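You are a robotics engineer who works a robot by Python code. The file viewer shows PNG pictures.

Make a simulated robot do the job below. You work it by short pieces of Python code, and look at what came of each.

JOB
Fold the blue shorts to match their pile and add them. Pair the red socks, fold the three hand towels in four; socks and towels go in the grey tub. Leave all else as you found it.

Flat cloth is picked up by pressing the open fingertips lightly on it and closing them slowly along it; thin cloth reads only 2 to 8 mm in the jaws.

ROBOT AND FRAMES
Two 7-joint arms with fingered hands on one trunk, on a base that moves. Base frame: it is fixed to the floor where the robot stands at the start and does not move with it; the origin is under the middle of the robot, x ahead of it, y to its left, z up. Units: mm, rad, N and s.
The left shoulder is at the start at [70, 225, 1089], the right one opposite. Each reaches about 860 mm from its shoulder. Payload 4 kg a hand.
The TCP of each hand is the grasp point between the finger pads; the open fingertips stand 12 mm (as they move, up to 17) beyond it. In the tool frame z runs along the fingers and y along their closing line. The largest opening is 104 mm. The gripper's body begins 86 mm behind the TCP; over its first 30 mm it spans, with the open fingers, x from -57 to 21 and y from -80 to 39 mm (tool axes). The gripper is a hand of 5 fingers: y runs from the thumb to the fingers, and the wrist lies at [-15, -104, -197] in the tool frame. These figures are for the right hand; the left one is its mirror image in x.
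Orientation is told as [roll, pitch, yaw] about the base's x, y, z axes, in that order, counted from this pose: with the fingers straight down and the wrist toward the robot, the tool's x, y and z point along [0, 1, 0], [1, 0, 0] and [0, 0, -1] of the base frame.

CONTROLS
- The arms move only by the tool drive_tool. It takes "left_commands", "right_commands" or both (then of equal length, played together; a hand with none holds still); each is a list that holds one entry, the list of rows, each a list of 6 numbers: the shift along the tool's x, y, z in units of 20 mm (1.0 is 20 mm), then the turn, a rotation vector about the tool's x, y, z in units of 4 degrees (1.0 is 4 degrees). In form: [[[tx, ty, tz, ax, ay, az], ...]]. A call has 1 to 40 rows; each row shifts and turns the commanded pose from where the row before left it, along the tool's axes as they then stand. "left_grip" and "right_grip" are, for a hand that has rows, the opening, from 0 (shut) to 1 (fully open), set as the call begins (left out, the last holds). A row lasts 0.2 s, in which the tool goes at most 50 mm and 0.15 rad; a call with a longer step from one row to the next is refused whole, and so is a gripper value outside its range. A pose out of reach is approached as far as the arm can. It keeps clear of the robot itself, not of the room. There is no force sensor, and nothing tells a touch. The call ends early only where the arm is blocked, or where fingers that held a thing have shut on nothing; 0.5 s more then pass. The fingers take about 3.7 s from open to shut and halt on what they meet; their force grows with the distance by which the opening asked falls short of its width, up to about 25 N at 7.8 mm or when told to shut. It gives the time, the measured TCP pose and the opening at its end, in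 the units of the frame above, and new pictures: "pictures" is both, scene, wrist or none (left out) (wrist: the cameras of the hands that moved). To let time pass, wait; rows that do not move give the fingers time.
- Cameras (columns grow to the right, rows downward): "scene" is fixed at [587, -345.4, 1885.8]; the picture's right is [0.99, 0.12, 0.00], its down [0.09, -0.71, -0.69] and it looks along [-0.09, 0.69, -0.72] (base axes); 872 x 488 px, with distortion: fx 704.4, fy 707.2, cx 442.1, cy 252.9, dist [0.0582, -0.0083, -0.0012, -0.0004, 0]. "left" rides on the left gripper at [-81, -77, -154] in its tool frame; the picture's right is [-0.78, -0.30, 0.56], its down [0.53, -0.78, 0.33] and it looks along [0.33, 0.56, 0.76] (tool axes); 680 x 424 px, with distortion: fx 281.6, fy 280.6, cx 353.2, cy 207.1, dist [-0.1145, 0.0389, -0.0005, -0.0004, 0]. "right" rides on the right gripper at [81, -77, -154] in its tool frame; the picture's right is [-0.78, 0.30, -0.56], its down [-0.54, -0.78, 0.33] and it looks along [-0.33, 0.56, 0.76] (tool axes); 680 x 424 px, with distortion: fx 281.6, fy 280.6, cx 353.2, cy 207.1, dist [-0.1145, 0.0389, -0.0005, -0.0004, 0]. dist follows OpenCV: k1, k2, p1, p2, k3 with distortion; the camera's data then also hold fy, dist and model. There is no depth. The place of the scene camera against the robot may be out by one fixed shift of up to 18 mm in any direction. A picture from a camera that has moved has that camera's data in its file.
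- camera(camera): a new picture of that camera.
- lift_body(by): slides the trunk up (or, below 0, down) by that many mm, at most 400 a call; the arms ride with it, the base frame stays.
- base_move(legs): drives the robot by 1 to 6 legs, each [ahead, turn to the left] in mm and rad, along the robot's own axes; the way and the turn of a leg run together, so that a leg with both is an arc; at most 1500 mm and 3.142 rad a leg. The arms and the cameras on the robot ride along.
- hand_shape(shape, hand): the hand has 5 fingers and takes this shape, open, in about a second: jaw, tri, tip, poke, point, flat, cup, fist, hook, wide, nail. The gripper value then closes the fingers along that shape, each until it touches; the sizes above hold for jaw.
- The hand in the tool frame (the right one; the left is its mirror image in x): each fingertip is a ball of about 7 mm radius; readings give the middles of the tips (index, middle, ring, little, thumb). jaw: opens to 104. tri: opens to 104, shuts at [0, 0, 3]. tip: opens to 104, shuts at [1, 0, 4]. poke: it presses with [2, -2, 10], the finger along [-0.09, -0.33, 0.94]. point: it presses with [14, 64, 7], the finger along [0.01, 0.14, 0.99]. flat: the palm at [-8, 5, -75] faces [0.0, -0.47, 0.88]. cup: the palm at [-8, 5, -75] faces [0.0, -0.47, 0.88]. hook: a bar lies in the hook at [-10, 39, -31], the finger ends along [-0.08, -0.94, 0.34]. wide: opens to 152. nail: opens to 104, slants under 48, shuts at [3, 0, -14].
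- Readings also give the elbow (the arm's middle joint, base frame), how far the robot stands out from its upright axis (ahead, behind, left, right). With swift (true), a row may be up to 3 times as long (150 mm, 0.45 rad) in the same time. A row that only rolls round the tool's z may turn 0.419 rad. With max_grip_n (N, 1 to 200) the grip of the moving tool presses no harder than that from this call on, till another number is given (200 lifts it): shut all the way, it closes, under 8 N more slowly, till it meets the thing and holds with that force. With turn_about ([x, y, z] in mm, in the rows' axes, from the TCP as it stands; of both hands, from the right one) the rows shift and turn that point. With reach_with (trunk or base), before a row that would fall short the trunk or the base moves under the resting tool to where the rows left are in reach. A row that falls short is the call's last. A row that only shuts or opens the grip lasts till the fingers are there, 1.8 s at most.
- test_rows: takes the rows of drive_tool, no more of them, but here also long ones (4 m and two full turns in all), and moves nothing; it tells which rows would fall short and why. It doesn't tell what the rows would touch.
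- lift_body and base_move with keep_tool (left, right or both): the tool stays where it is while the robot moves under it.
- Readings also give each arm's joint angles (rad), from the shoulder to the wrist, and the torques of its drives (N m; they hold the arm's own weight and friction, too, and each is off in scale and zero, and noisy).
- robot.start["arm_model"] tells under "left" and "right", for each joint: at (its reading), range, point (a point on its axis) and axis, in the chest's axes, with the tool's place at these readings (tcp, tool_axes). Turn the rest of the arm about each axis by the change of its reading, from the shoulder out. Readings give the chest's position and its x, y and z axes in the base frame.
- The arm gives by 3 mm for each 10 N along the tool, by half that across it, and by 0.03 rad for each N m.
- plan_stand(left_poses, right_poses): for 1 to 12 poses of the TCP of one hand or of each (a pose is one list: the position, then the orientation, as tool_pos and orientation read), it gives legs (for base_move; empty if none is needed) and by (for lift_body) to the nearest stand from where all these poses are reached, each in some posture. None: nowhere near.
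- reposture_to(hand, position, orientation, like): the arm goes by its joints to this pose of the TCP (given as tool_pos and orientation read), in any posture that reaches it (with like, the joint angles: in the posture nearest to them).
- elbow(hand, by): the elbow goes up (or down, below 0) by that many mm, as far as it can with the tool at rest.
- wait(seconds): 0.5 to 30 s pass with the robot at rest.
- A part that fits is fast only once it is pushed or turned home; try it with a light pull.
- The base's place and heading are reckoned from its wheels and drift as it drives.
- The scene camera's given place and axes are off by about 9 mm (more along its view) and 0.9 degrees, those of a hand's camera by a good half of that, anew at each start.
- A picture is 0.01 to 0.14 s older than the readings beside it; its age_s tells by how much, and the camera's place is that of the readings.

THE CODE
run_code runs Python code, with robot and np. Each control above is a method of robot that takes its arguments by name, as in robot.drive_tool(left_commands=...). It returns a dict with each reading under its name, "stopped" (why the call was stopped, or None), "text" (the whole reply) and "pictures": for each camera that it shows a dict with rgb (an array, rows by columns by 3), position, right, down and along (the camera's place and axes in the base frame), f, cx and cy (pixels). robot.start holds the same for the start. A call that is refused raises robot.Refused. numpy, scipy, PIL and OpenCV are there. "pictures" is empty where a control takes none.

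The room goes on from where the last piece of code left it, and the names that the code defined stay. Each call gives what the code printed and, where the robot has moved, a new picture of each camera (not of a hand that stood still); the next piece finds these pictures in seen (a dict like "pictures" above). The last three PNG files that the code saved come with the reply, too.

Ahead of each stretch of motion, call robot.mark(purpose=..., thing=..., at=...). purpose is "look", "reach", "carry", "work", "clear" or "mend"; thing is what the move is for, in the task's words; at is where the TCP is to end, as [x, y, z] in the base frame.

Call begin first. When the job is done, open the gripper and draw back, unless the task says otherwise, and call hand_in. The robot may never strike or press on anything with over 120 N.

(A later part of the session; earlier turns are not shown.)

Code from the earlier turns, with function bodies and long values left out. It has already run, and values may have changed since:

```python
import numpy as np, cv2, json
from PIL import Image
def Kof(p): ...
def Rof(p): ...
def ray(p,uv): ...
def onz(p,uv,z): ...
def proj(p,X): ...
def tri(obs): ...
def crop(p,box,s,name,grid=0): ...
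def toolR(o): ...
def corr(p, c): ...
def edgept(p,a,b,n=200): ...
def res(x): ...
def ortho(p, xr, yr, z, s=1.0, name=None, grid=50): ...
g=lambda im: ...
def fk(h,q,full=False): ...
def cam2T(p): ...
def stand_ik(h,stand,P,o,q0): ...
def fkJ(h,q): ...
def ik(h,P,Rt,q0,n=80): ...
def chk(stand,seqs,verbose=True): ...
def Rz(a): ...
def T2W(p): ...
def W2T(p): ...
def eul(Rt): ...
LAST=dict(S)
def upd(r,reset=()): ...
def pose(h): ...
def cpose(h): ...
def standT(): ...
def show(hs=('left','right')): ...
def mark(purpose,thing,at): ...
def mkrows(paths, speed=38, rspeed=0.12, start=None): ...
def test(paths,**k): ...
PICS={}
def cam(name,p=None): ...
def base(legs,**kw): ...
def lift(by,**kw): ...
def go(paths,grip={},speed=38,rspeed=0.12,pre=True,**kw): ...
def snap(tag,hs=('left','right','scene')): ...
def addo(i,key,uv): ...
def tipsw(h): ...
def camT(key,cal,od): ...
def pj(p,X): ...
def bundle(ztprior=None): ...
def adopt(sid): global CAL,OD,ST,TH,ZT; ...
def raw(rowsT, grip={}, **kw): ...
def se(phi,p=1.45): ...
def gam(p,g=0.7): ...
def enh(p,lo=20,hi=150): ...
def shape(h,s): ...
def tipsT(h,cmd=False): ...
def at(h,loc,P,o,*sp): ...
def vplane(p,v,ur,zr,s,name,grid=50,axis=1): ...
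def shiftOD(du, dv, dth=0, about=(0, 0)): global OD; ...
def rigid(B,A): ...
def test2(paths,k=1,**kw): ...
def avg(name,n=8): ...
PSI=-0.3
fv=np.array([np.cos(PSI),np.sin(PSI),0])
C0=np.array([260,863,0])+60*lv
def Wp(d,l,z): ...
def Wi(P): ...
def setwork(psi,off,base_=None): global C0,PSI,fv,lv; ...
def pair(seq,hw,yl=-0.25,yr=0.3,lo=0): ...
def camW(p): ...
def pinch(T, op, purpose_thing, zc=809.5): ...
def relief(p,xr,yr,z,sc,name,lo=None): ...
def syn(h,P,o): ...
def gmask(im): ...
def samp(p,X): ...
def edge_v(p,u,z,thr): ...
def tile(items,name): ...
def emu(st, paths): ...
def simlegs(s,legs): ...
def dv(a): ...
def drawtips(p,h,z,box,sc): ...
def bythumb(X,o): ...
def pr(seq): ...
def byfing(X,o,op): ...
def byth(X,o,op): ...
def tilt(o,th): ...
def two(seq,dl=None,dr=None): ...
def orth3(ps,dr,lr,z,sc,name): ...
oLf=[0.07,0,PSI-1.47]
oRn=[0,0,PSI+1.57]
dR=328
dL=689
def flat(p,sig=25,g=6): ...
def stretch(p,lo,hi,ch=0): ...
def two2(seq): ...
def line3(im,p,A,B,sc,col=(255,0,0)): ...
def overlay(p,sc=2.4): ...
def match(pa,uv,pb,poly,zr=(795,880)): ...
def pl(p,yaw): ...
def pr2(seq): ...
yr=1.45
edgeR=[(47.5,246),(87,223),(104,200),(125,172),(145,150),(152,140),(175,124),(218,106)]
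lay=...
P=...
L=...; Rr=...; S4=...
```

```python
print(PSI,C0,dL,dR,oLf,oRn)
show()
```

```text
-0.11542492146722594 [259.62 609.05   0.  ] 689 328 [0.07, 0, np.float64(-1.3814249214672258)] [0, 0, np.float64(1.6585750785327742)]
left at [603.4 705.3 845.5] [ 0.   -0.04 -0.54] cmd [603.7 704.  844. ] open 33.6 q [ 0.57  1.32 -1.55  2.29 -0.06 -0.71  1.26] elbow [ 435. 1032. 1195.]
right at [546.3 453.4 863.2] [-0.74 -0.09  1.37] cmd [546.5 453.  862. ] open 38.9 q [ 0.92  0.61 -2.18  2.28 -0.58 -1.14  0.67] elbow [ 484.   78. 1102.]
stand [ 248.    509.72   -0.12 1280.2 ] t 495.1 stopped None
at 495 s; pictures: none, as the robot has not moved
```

```python
ps=avg('scene',6); pL=avg('left',4); pR=avg('right',4)
orth3([ps,pL,pR],(230,800),(-230,230),801,1.3,'a.png')
Image.fromarray(cv2.resize(ps['rgb'],None,fx=1.6,fy=1.6,interpolation=cv2.INTER_CUBIC)).save('b.png')
print(Wi(pose('left')[0]),Wi(pose('right')[0]))
```

```text
[330.38 135.19 845.5 ] [ 302.67 -121.58  863.2 ]
at 495 s; pictures: a.png, b.png
```

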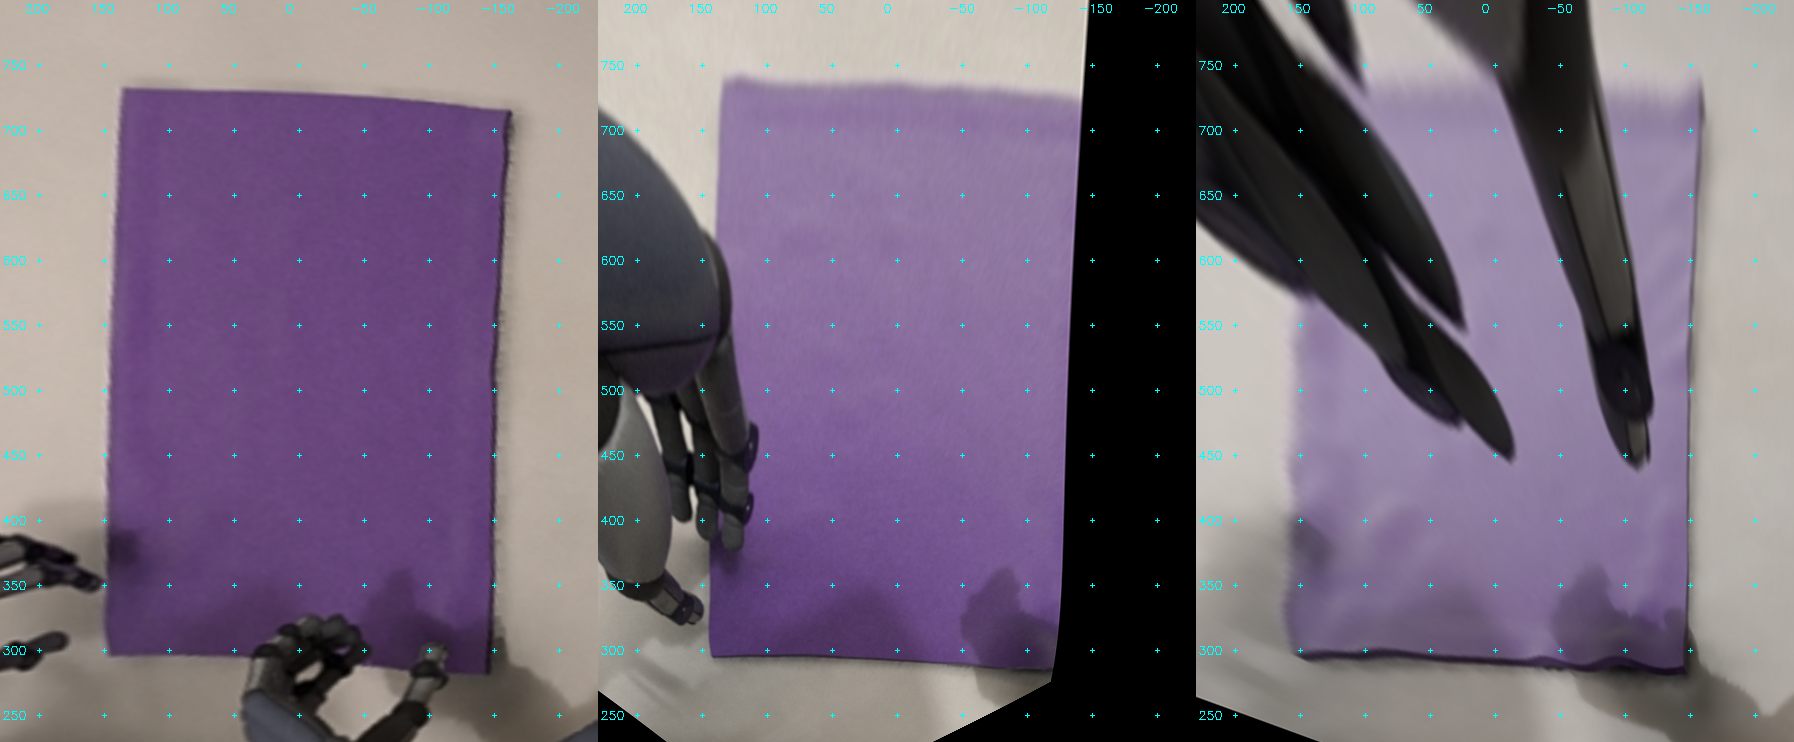

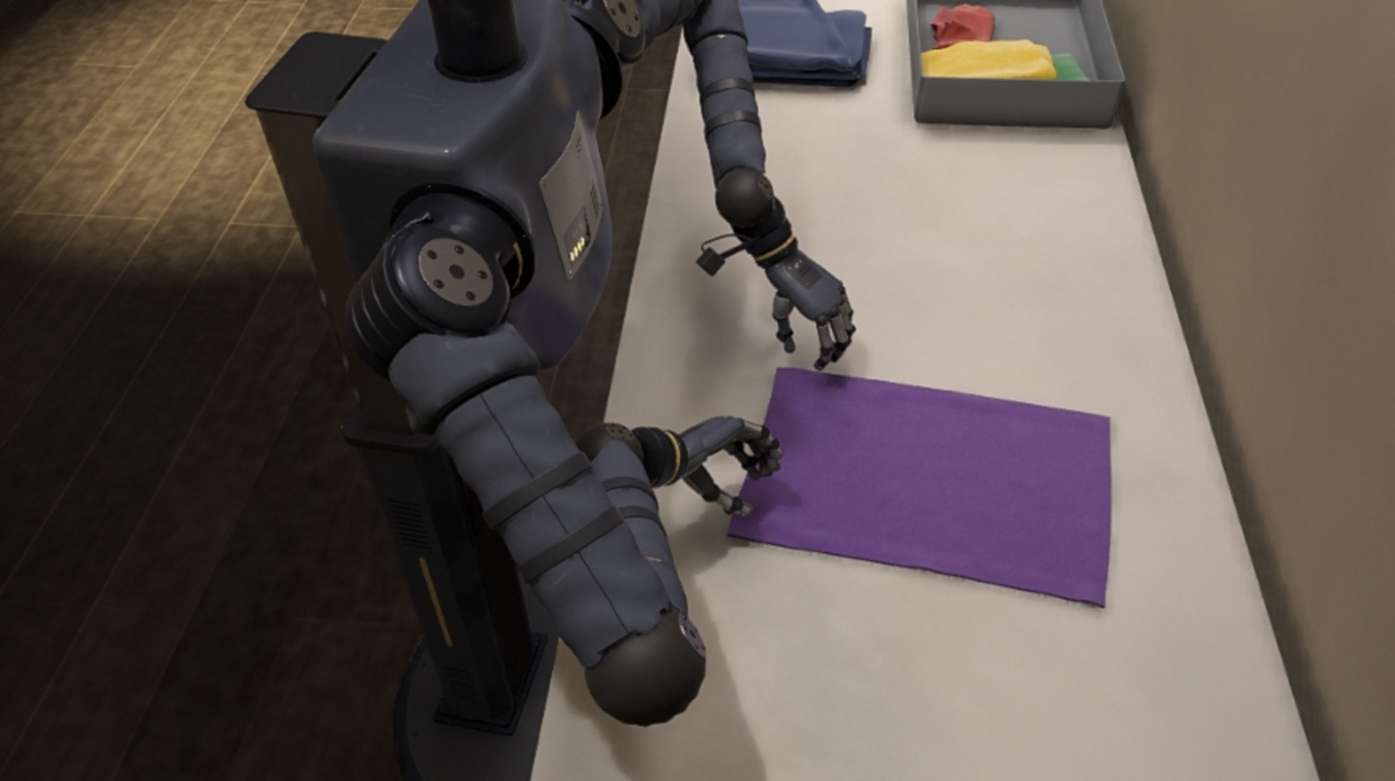

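```python
dL,dR=690,320
oLf=[0.07,0,PSI-1.49]; oRn=[0,0,PSI+1.55]
PLp=Wp(dL,0,0); PRp=Wp(dR,9,0)
app={'left':[(Wp(360,130,880),[0,-0.04,PSI-0.6]),(Wp(500,100,950),[0.03,0,PSI-1.0]),(Wp(dL,0,965),oLf)],
     'right':[(Wp(305,-105,900),pl(-0.55,1.47)),(Wp(312,-50,945),pl(-0.2,1.52)),(Wp(dR,9,965),oRn)]}
test2(app)
s=standT(); st=[s[0],s[1],s[2],1165]
seq=[(4,835,0,10),(20,910,0,22),(80,980,0,24),(170,988,0,20),(161,966,.04,16),(137,938,.15,18),(35,842,.45,20),(-5,821,.45,15),(-30,817,.45,12)]
T=two(seq)
full={'left':[(Wp(dL,0,809.5),oLf)]+T['left'],'right':[(Wp(dR,9,809.5),oRn)]+T['right']}
E=emu(st,full)
test2({h:app[h]+E[h] for h in app})
```

```text
13 rows: every row is in reach
45 rows: every row is in reach
at 495 s; pictures: scene
```

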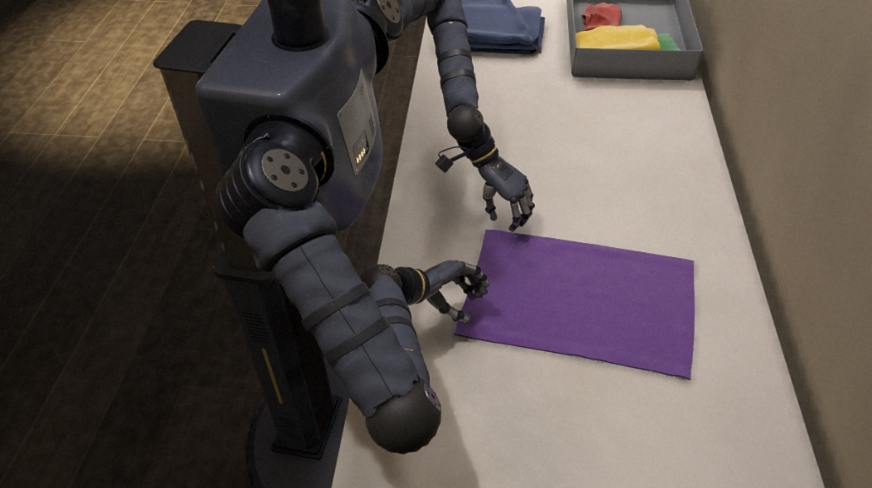

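```python
mark('reach','purple hand towel',Wp(dL,0,850))
go(app,grip={'left':44,'right':44})
lift(1165-standT()[3])
show()
ps=avg('scene',4); pL=avg('left',4); pR=avg('right',4)
orth3([ps,pL,pR],(230,800),(-230,230),801,1.3,'a.png')
print(Wi(pose('left')[0]),Wi(pose('right')[0]))
```

```text
left at [944.2 530.6 852.7] [ 0.07  0.   -1.61] cmd [944.2 530.6 852.7] open 42.3 q [ 1.34  0.26 -1.43  0.61  1.99 -1.15 -1.34] elbow [ 665.  754. 1096.]
right at [578.9 581.  852.8] [-0.01  0.    1.43] cmd [578.9 581.  852.8] open 43.7 q [ 1.5   0.25 -1.9   2.05  1.06 -0.7   0.45] elbow [ 605.  179. 1137.]
stand [ 248.1   509.71   -0.12 1166.1 ] t 500.2 stopped None
[689.03   0.95 852.7 ] [320.34   8.92 852.8 ]
at 500 s; pictures: scene, right, left, a.png
```

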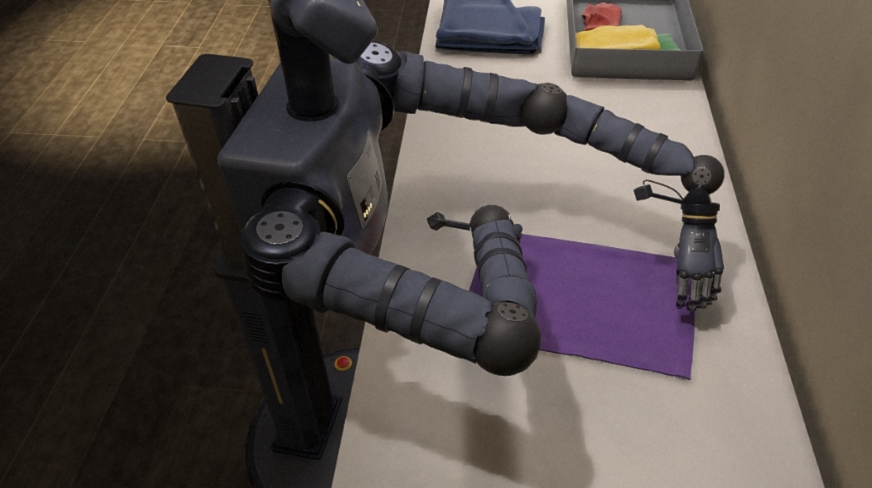

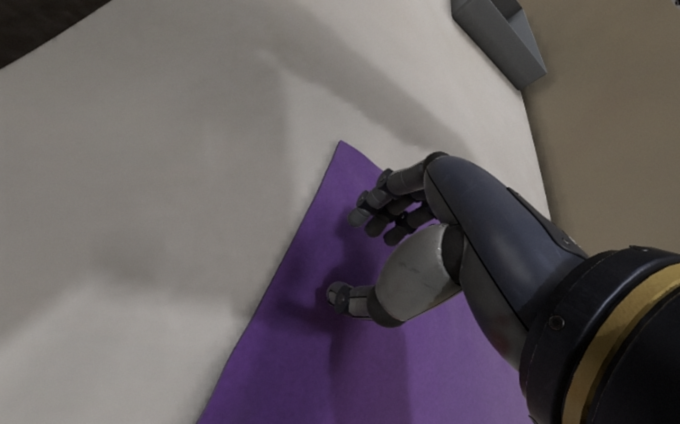

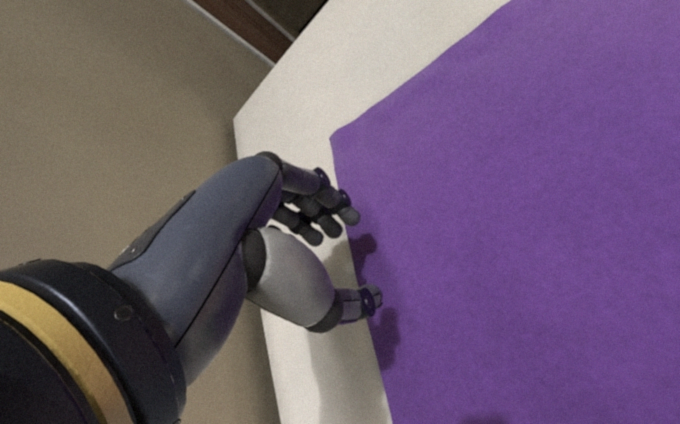

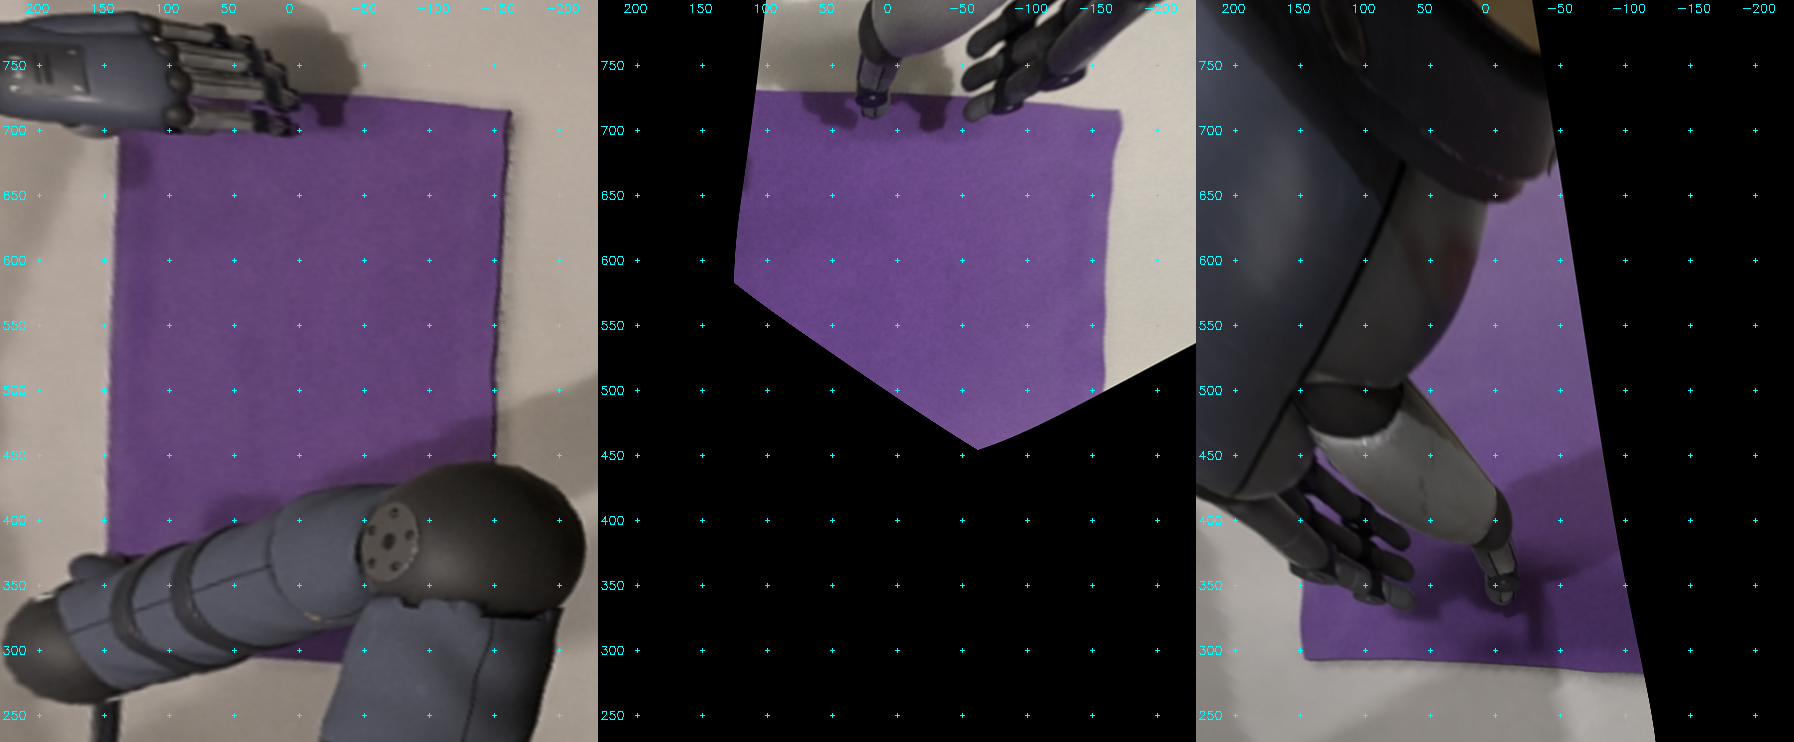

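```python
mark('reach','purple hand towel',Wp(dL,-1,809.5))
pinch({'left':(Wp(dL,-1,0),[0.07,-0.005,PSI-1.49]),'right':(Wp(dR,9,0),[0,-0.02,PSI+1.55])},44,'purple hand towel')
show()
mark('work','purple hand towel',Wp(dL,170,988))
go(two([(6,835,0,10),(20,910,0,22),(80,980,0,24),(170,988,0,20)]))
show()
for h in ('left','right'): print(h,np.array(LAST[h+'_fingertips'])[:,1])
```

```text
pressed {'left': np.float64(5.0), 'right': np.float64(4.3)}
left tips y [  3.1   2.9  -1.4   1.5 -11. ]
right tips y [ -1.1  -2.2  -0.3   1.1 -16.2]
left at [944.5 526.  814.8] [ 0.07 -0.01 -1.61] cmd [944.9 528.6 809.5] open 0.0 q [ 1.29  0.16 -1.39  0.4   1.99 -1.16 -1.47] elbow [ 662.  721. 1078.]
right at [577.3 581.4 813.4] [ 0.01 -0.02  1.44] cmd [578.5 581.1 809.5] open 0.0 q [ 1.4   0.26 -1.94  1.99  0.98 -0.64  0.42] elbow [ 600.  177. 1105.]
stand [ 248.    509.72   -0.12 1166.3 ] t 505.4 stopped None
left at [964.9 698.1 986.6] [ 0.06 -0.   -1.61] cmd [964.6 698.5 988. ] open 0.0 q [ 1.56  0.45 -1.39  0.45  2.05 -1.53 -1.51] elbow [ 661.  816. 1165.]
right at [596.8 741.4 987.9] [ 0.01 -0.    1.44] cmd [597.1 741.1 988. ] open 0.0 q [ 1.68 -0.2  -1.6   1.62  1.49 -0.89  0.33] elbow [ 617.  325. 1199.]
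stand [ 248.    509.72   -0.12 1164.3 ] t 509.2 stopped None
left [  3.1   4.   -1.4   1.5 -10.9]
right [ -0.1  -2.2  -0.3   1.1 -15.3]
at 509 s; pictures: scene, right, left
```

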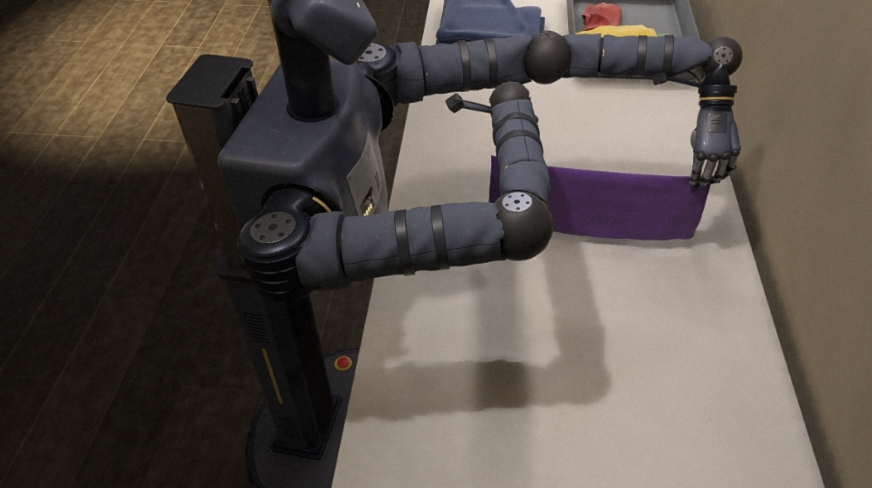

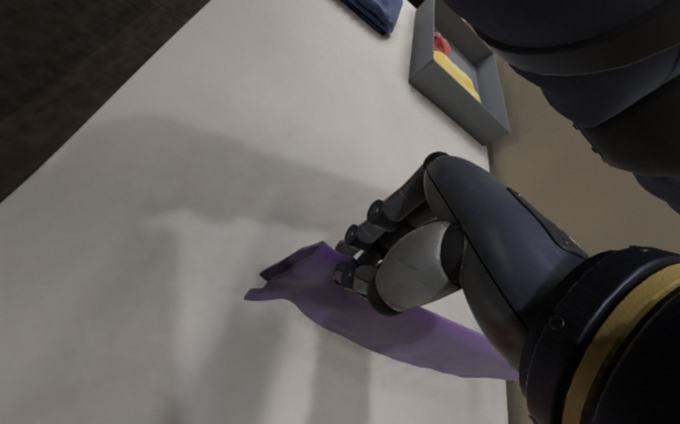

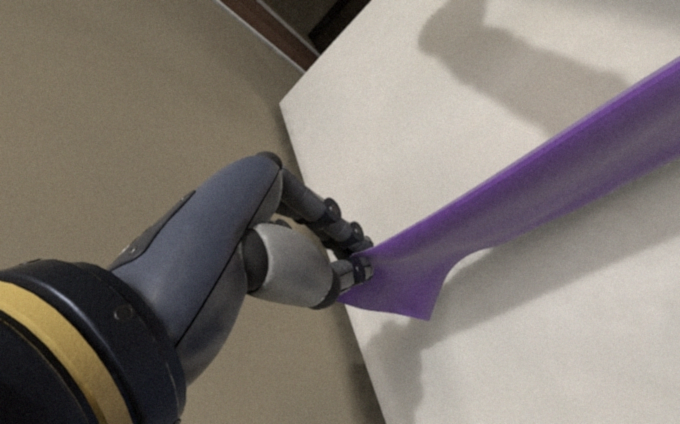

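```python
ps=avg('scene',6); pL=avg('left',4); pR=avg('right',4)
def cr(p,x0,y0,x1,y1,s): return cv2.resize(np.ascontiguousarray(p['rgb'][y0:y1,x0:x1]),None,fx=s,fy=s,interpolation=cv2.INTER_CUBIC)
g=lambda im:(255*(im/255.)**0.6).astype(np.uint8)
Image.fromarray(g(cr(ps,460,130,760,270,5))).save('a.png')
Image.fromarray(np.hstack([g(cr(pL,300,200,520,340,4)),g(cr(pR,220,210,440,350,4))])).save('b.png')
```

```text
at 513 s; pictures: a.png, b.png
```

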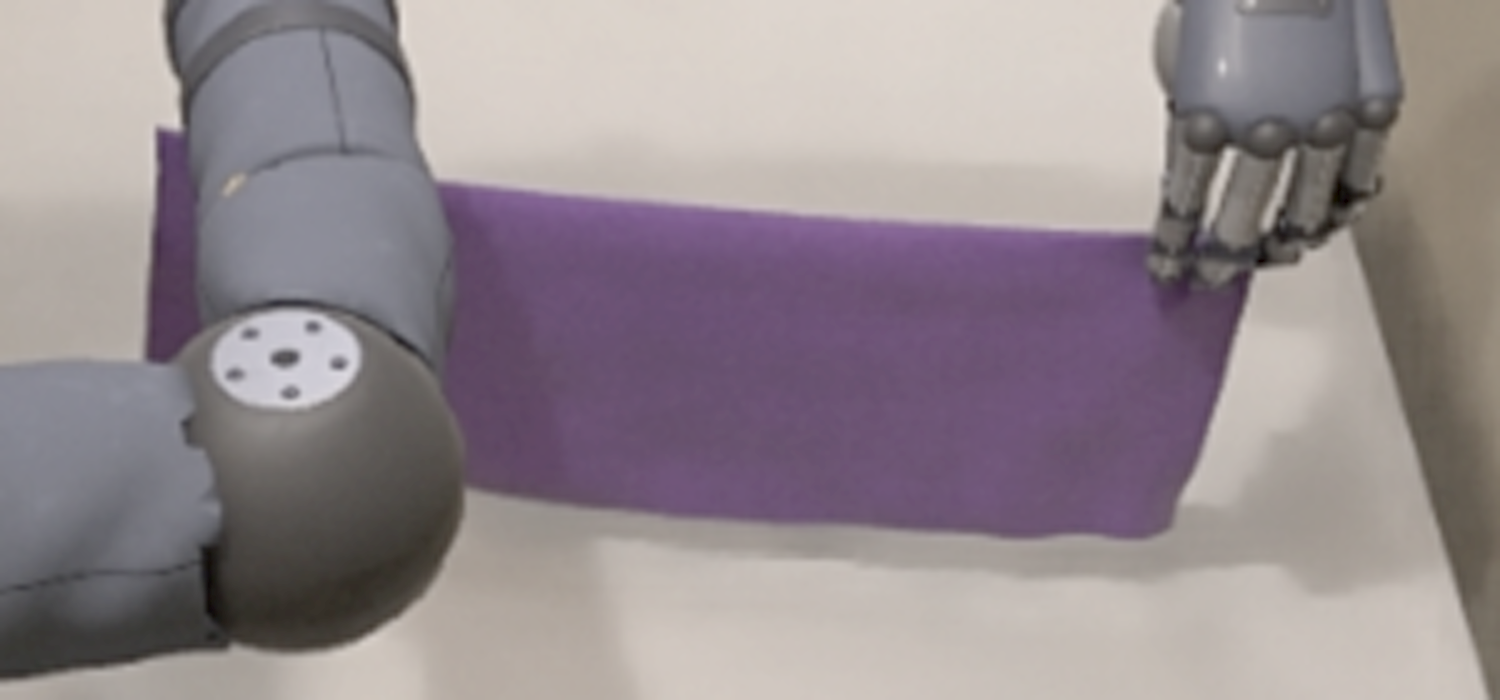

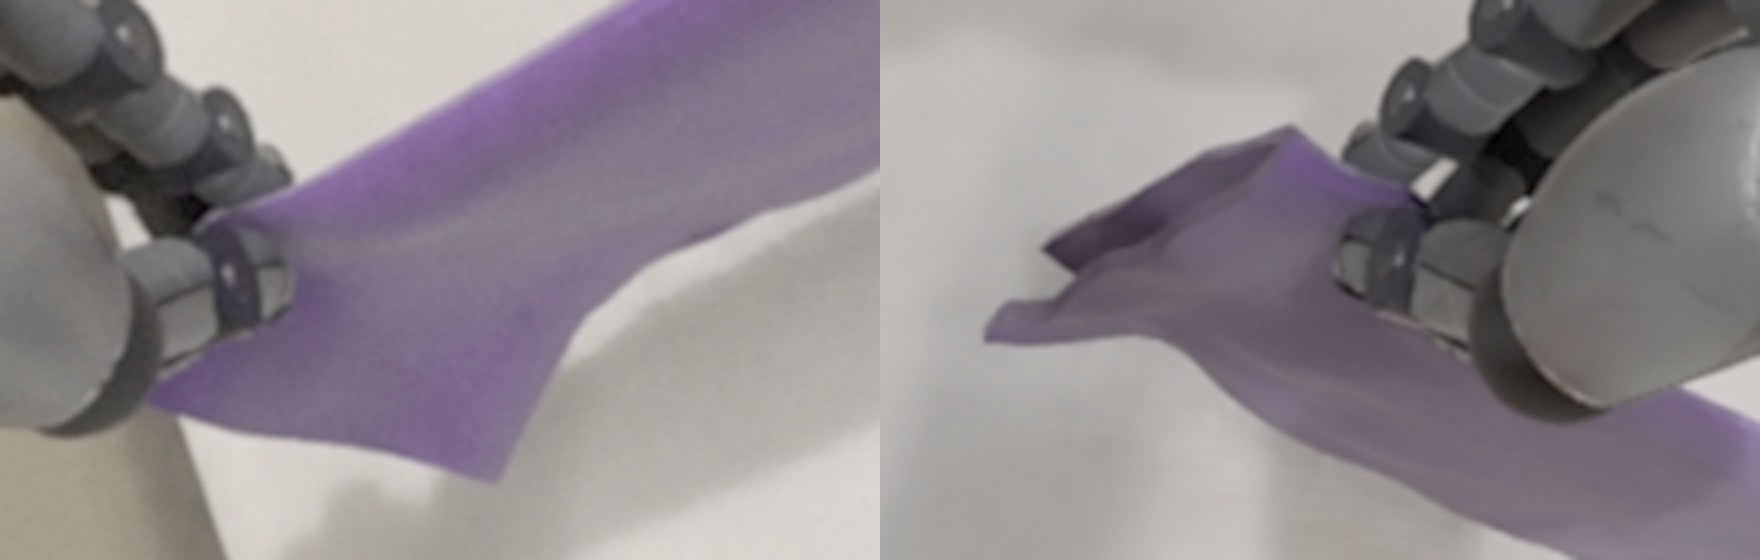

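```python
mark('work','purple hand towel',Wp(dL,-30,817))
go(two([(161,966,.04,16),(137,938,.15,18),(35,842,.45,20),(-5,821,.45,15),(-30,817,.45,12)]))
show()
ps=avg('scene',4); pL=avg('left',4); pR=avg('right',4)
orth3([ps,pL,pR],(230,800),(-130,230),805,1.5,'a.png')
Image.fromarray(np.hstack([g(cr(pL,300,160,620,424,3)),g(cr(pR,150,120,470,384,3))])).save('b.png')
```

```text
N 17 left hand would fall short: row 17 (row 17: joint 4 at its end (1 is at the shoulder); short by 7.0 mm and 0.0 rad; no clear posture reaches the last pose from here; it does with the base 100.0 mm ahead and 0.0 to the left and the trunk moved by -150.0; with reach_with the robot looks for a place from which the rows are in reach)
left fingertips at the last pose, as now bent (base frame): [[915.0, 558.0, 810.0], [930.0, 557.0, 810.0], [948.0, 559.0, 819.0], [963.0, 551.0, 830.0], [921.0, 570.0, 818.0]]
right fingertips at the last pose, as now bent (base frame): [[546.0, 586.0, 814.0], [564.0, 583.0, 813.0], [580.0, 582.0, 816.0], [595.0, 577.0, 827.0], [550.0, 572.0, 808.0]]
Traceback (most recent call last):
  File "code165", line 2, in <module>
    go(two([(161,966,.04,16),(137,938,.15,18),(35,842,.45,20),(-5,821,.45,15),(-30,817,.45,12)]))
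    ~~^^^^^^^^^^^^^^^^^^^^^^^^^^^^^^^^^^^^^^^^^^^^^^^^^^^^^^^^^^^^^^^^^^^^^^^^^^^^^^^^^^^^^^^^^^^
  File "code14", line 8, in go
    if 'every row is in reach' not in t: print('N',N,t); raise RuntimeError('would fall short; not moved')
                                                         ^^^^^^^^^^^^^^^^^^^^^^^^^^^^^^^^^^^^^^^^^^^^^^^^^
RuntimeError: would fall short; not moved
at 513 s; pictures: scene
```

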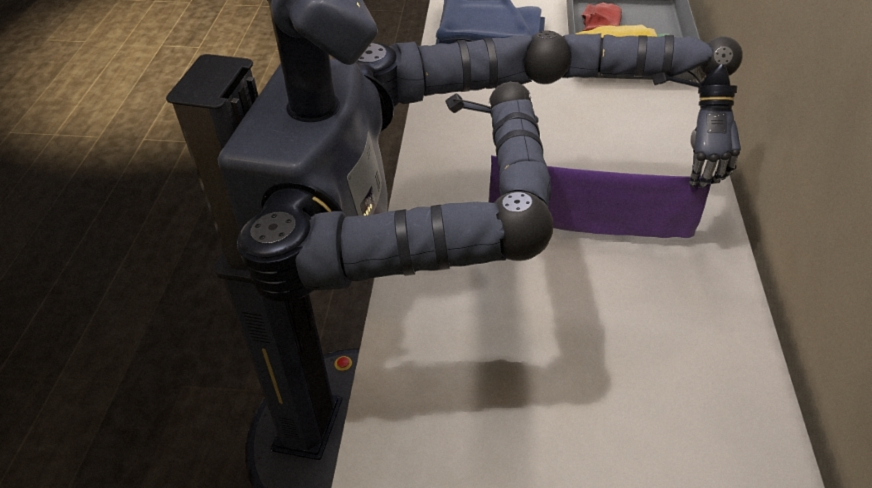

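```python
dL,dR=674,304
seq=[(161,966,.04,16),(137,938,.15,18),(35,842,.45,20),(-5,821,.45,15),(-30,817,.45,12)]
ok=test2(two(seq))
if ok:
    mark('work','purple hand towel',Wp(dL,-30,817))
    go(two(seq))
    show()
    ps=avg('scene',4); pL=avg('left',4); pR=avg('right',4)
    orth3([ps,pL,pR],(230,800),(-130,230),805,1.5,'a.png')
    Image.fromarray(np.hstack([g(cr(pL,300,160,620,424,3)),g(cr(pR,150,120,470,384,3))])).save('b.png')
```

```text
17 rows: every row is in reach
left at [925.1 500.9 816.5] [ 0.1   0.45 -1.6 ] cmd [925.7 501.6 817. ] open 0.0 q [ 1.38  0.01 -1.64  0.52  1.66 -1.19 -1.05] elbow [ 664.  674. 1103.]
right at [557.3 545.  817.8] [ 0.02 -0.46  1.43] cmd [558.1 544.2 817. ] open 0.0 q [ 1.13  0.64 -1.88  2.11  0.72 -0.2   0.27] elbow [ 516.   70. 1043.]
stand [ 248.    509.72   -0.12 1167.  ] t 516.6 stopped None
at 517 s; pictures: scene, right, left, a.png, b.png
```

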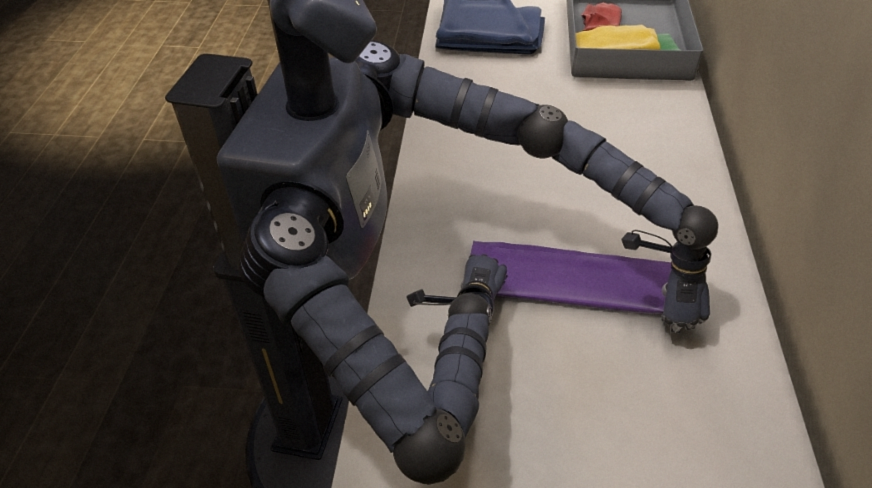

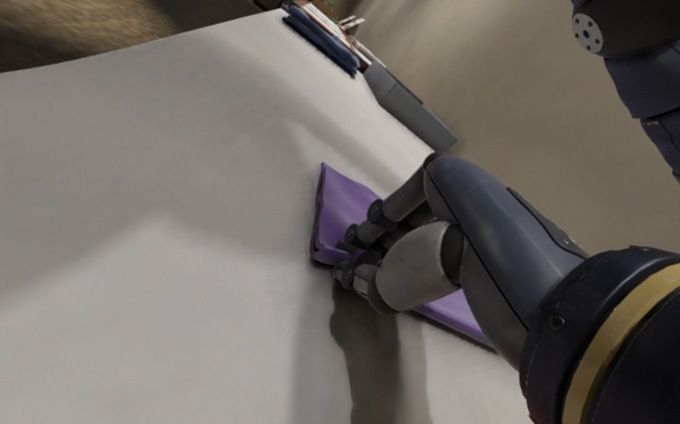

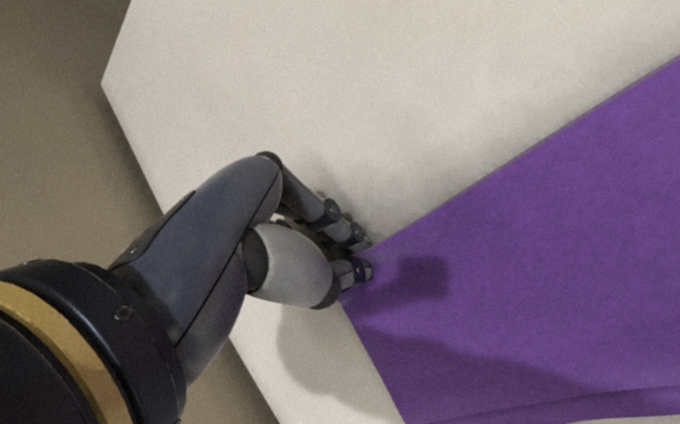

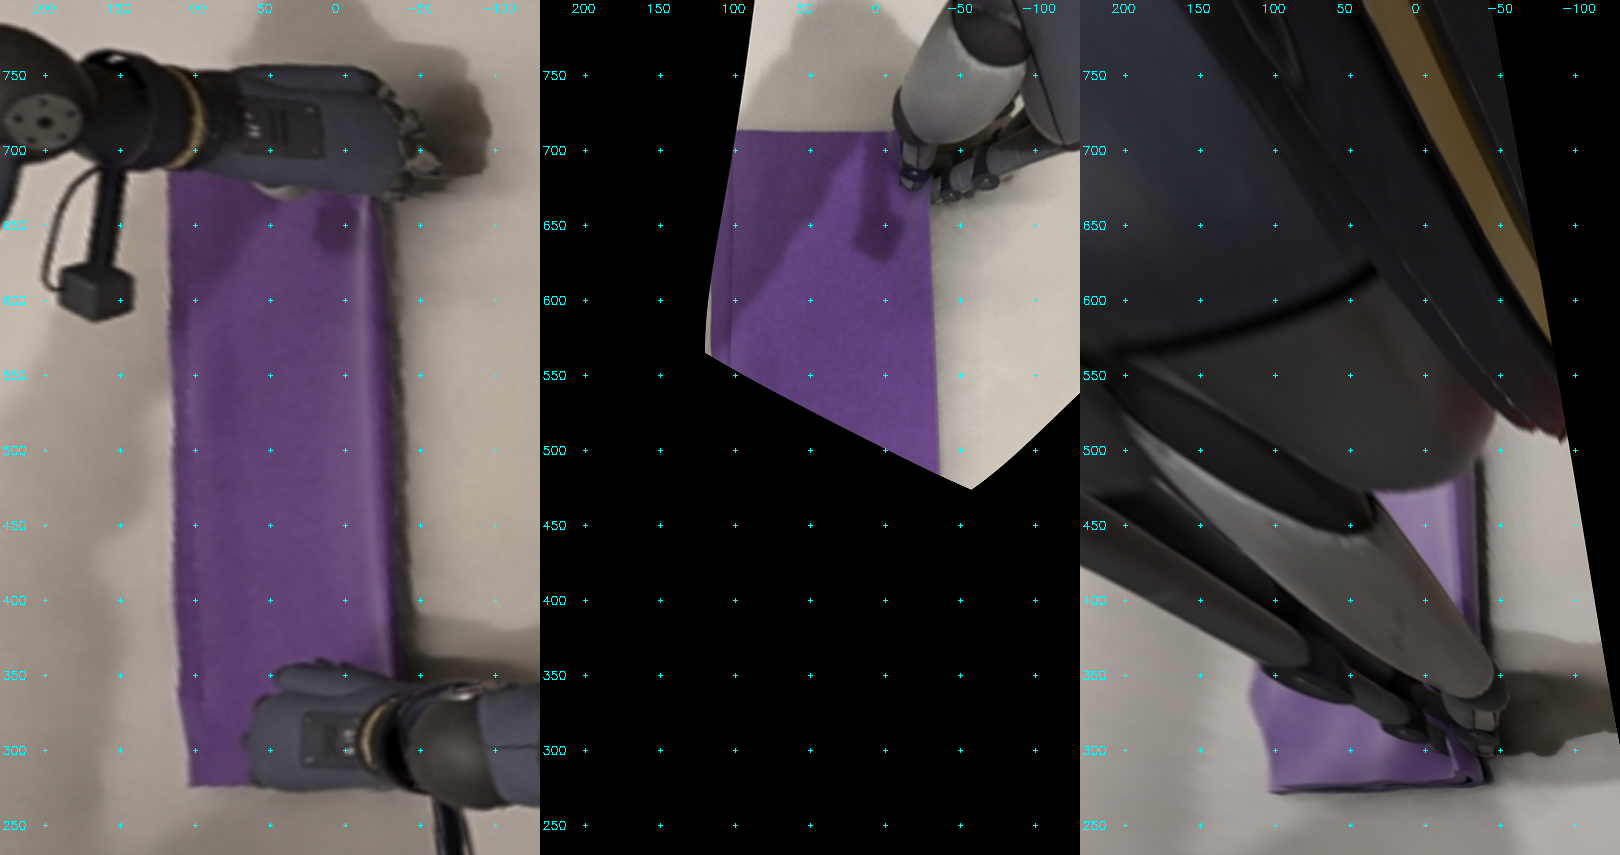

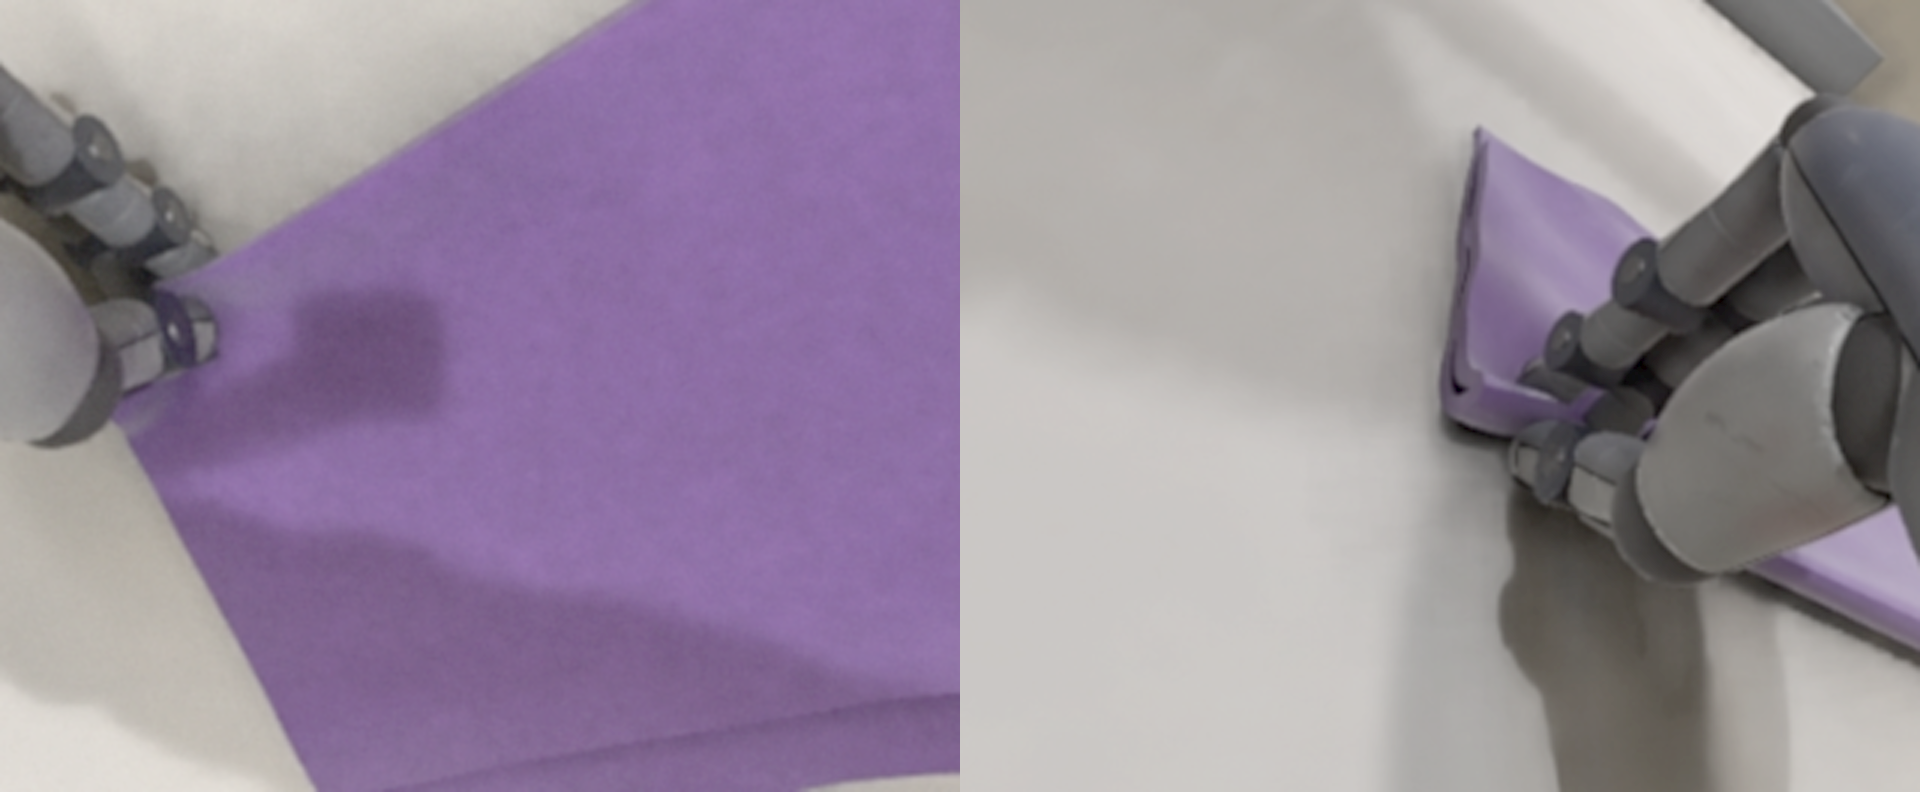

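```python
mark('clear','purple hand towel',Wp(dR,-32,862))
raw({h:[[0,0,0]]*5 for h in ('left','right')},grip={'left':28,'right':28})
go(two([(-31,832,.45,10),(-28,865,.35,18)]))
show()
ps=avg('scene',4); pL=avg('left',4); pR=avg('right',4)
orth3([ps,pL,pR],(230,800),(-130,230),805,1.5,'a.png')
Image.fromarray(np.hstack([g(cr(pL,300,160,620,424,3)),g(cr(pR,150,120,470,384,3))])).save('b.png')
```

```text
left at [926.1 503.  864.7] [ 0.1   0.35 -1.6 ] cmd [925.9 503.6 865. ] open 29.2 q [ 1.46  0.13 -1.63  0.7   1.76 -1.2  -1.01] elbow [ 671.  712. 1128.]
right at [557.9 546.3 864.4] [ 0.02 -0.35  1.43] cmd [558.4 546.2 865. ] open 29.7 q [ 1.28  0.61 -1.84  2.23  0.83 -0.4   0.35] elbow [ 538.   76. 1080.]
stand [ 248.    509.72   -0.12 1165.1 ] t 520.5 stopped None
at 521 s; pictures: scene, right, left, a.png, b.png
```

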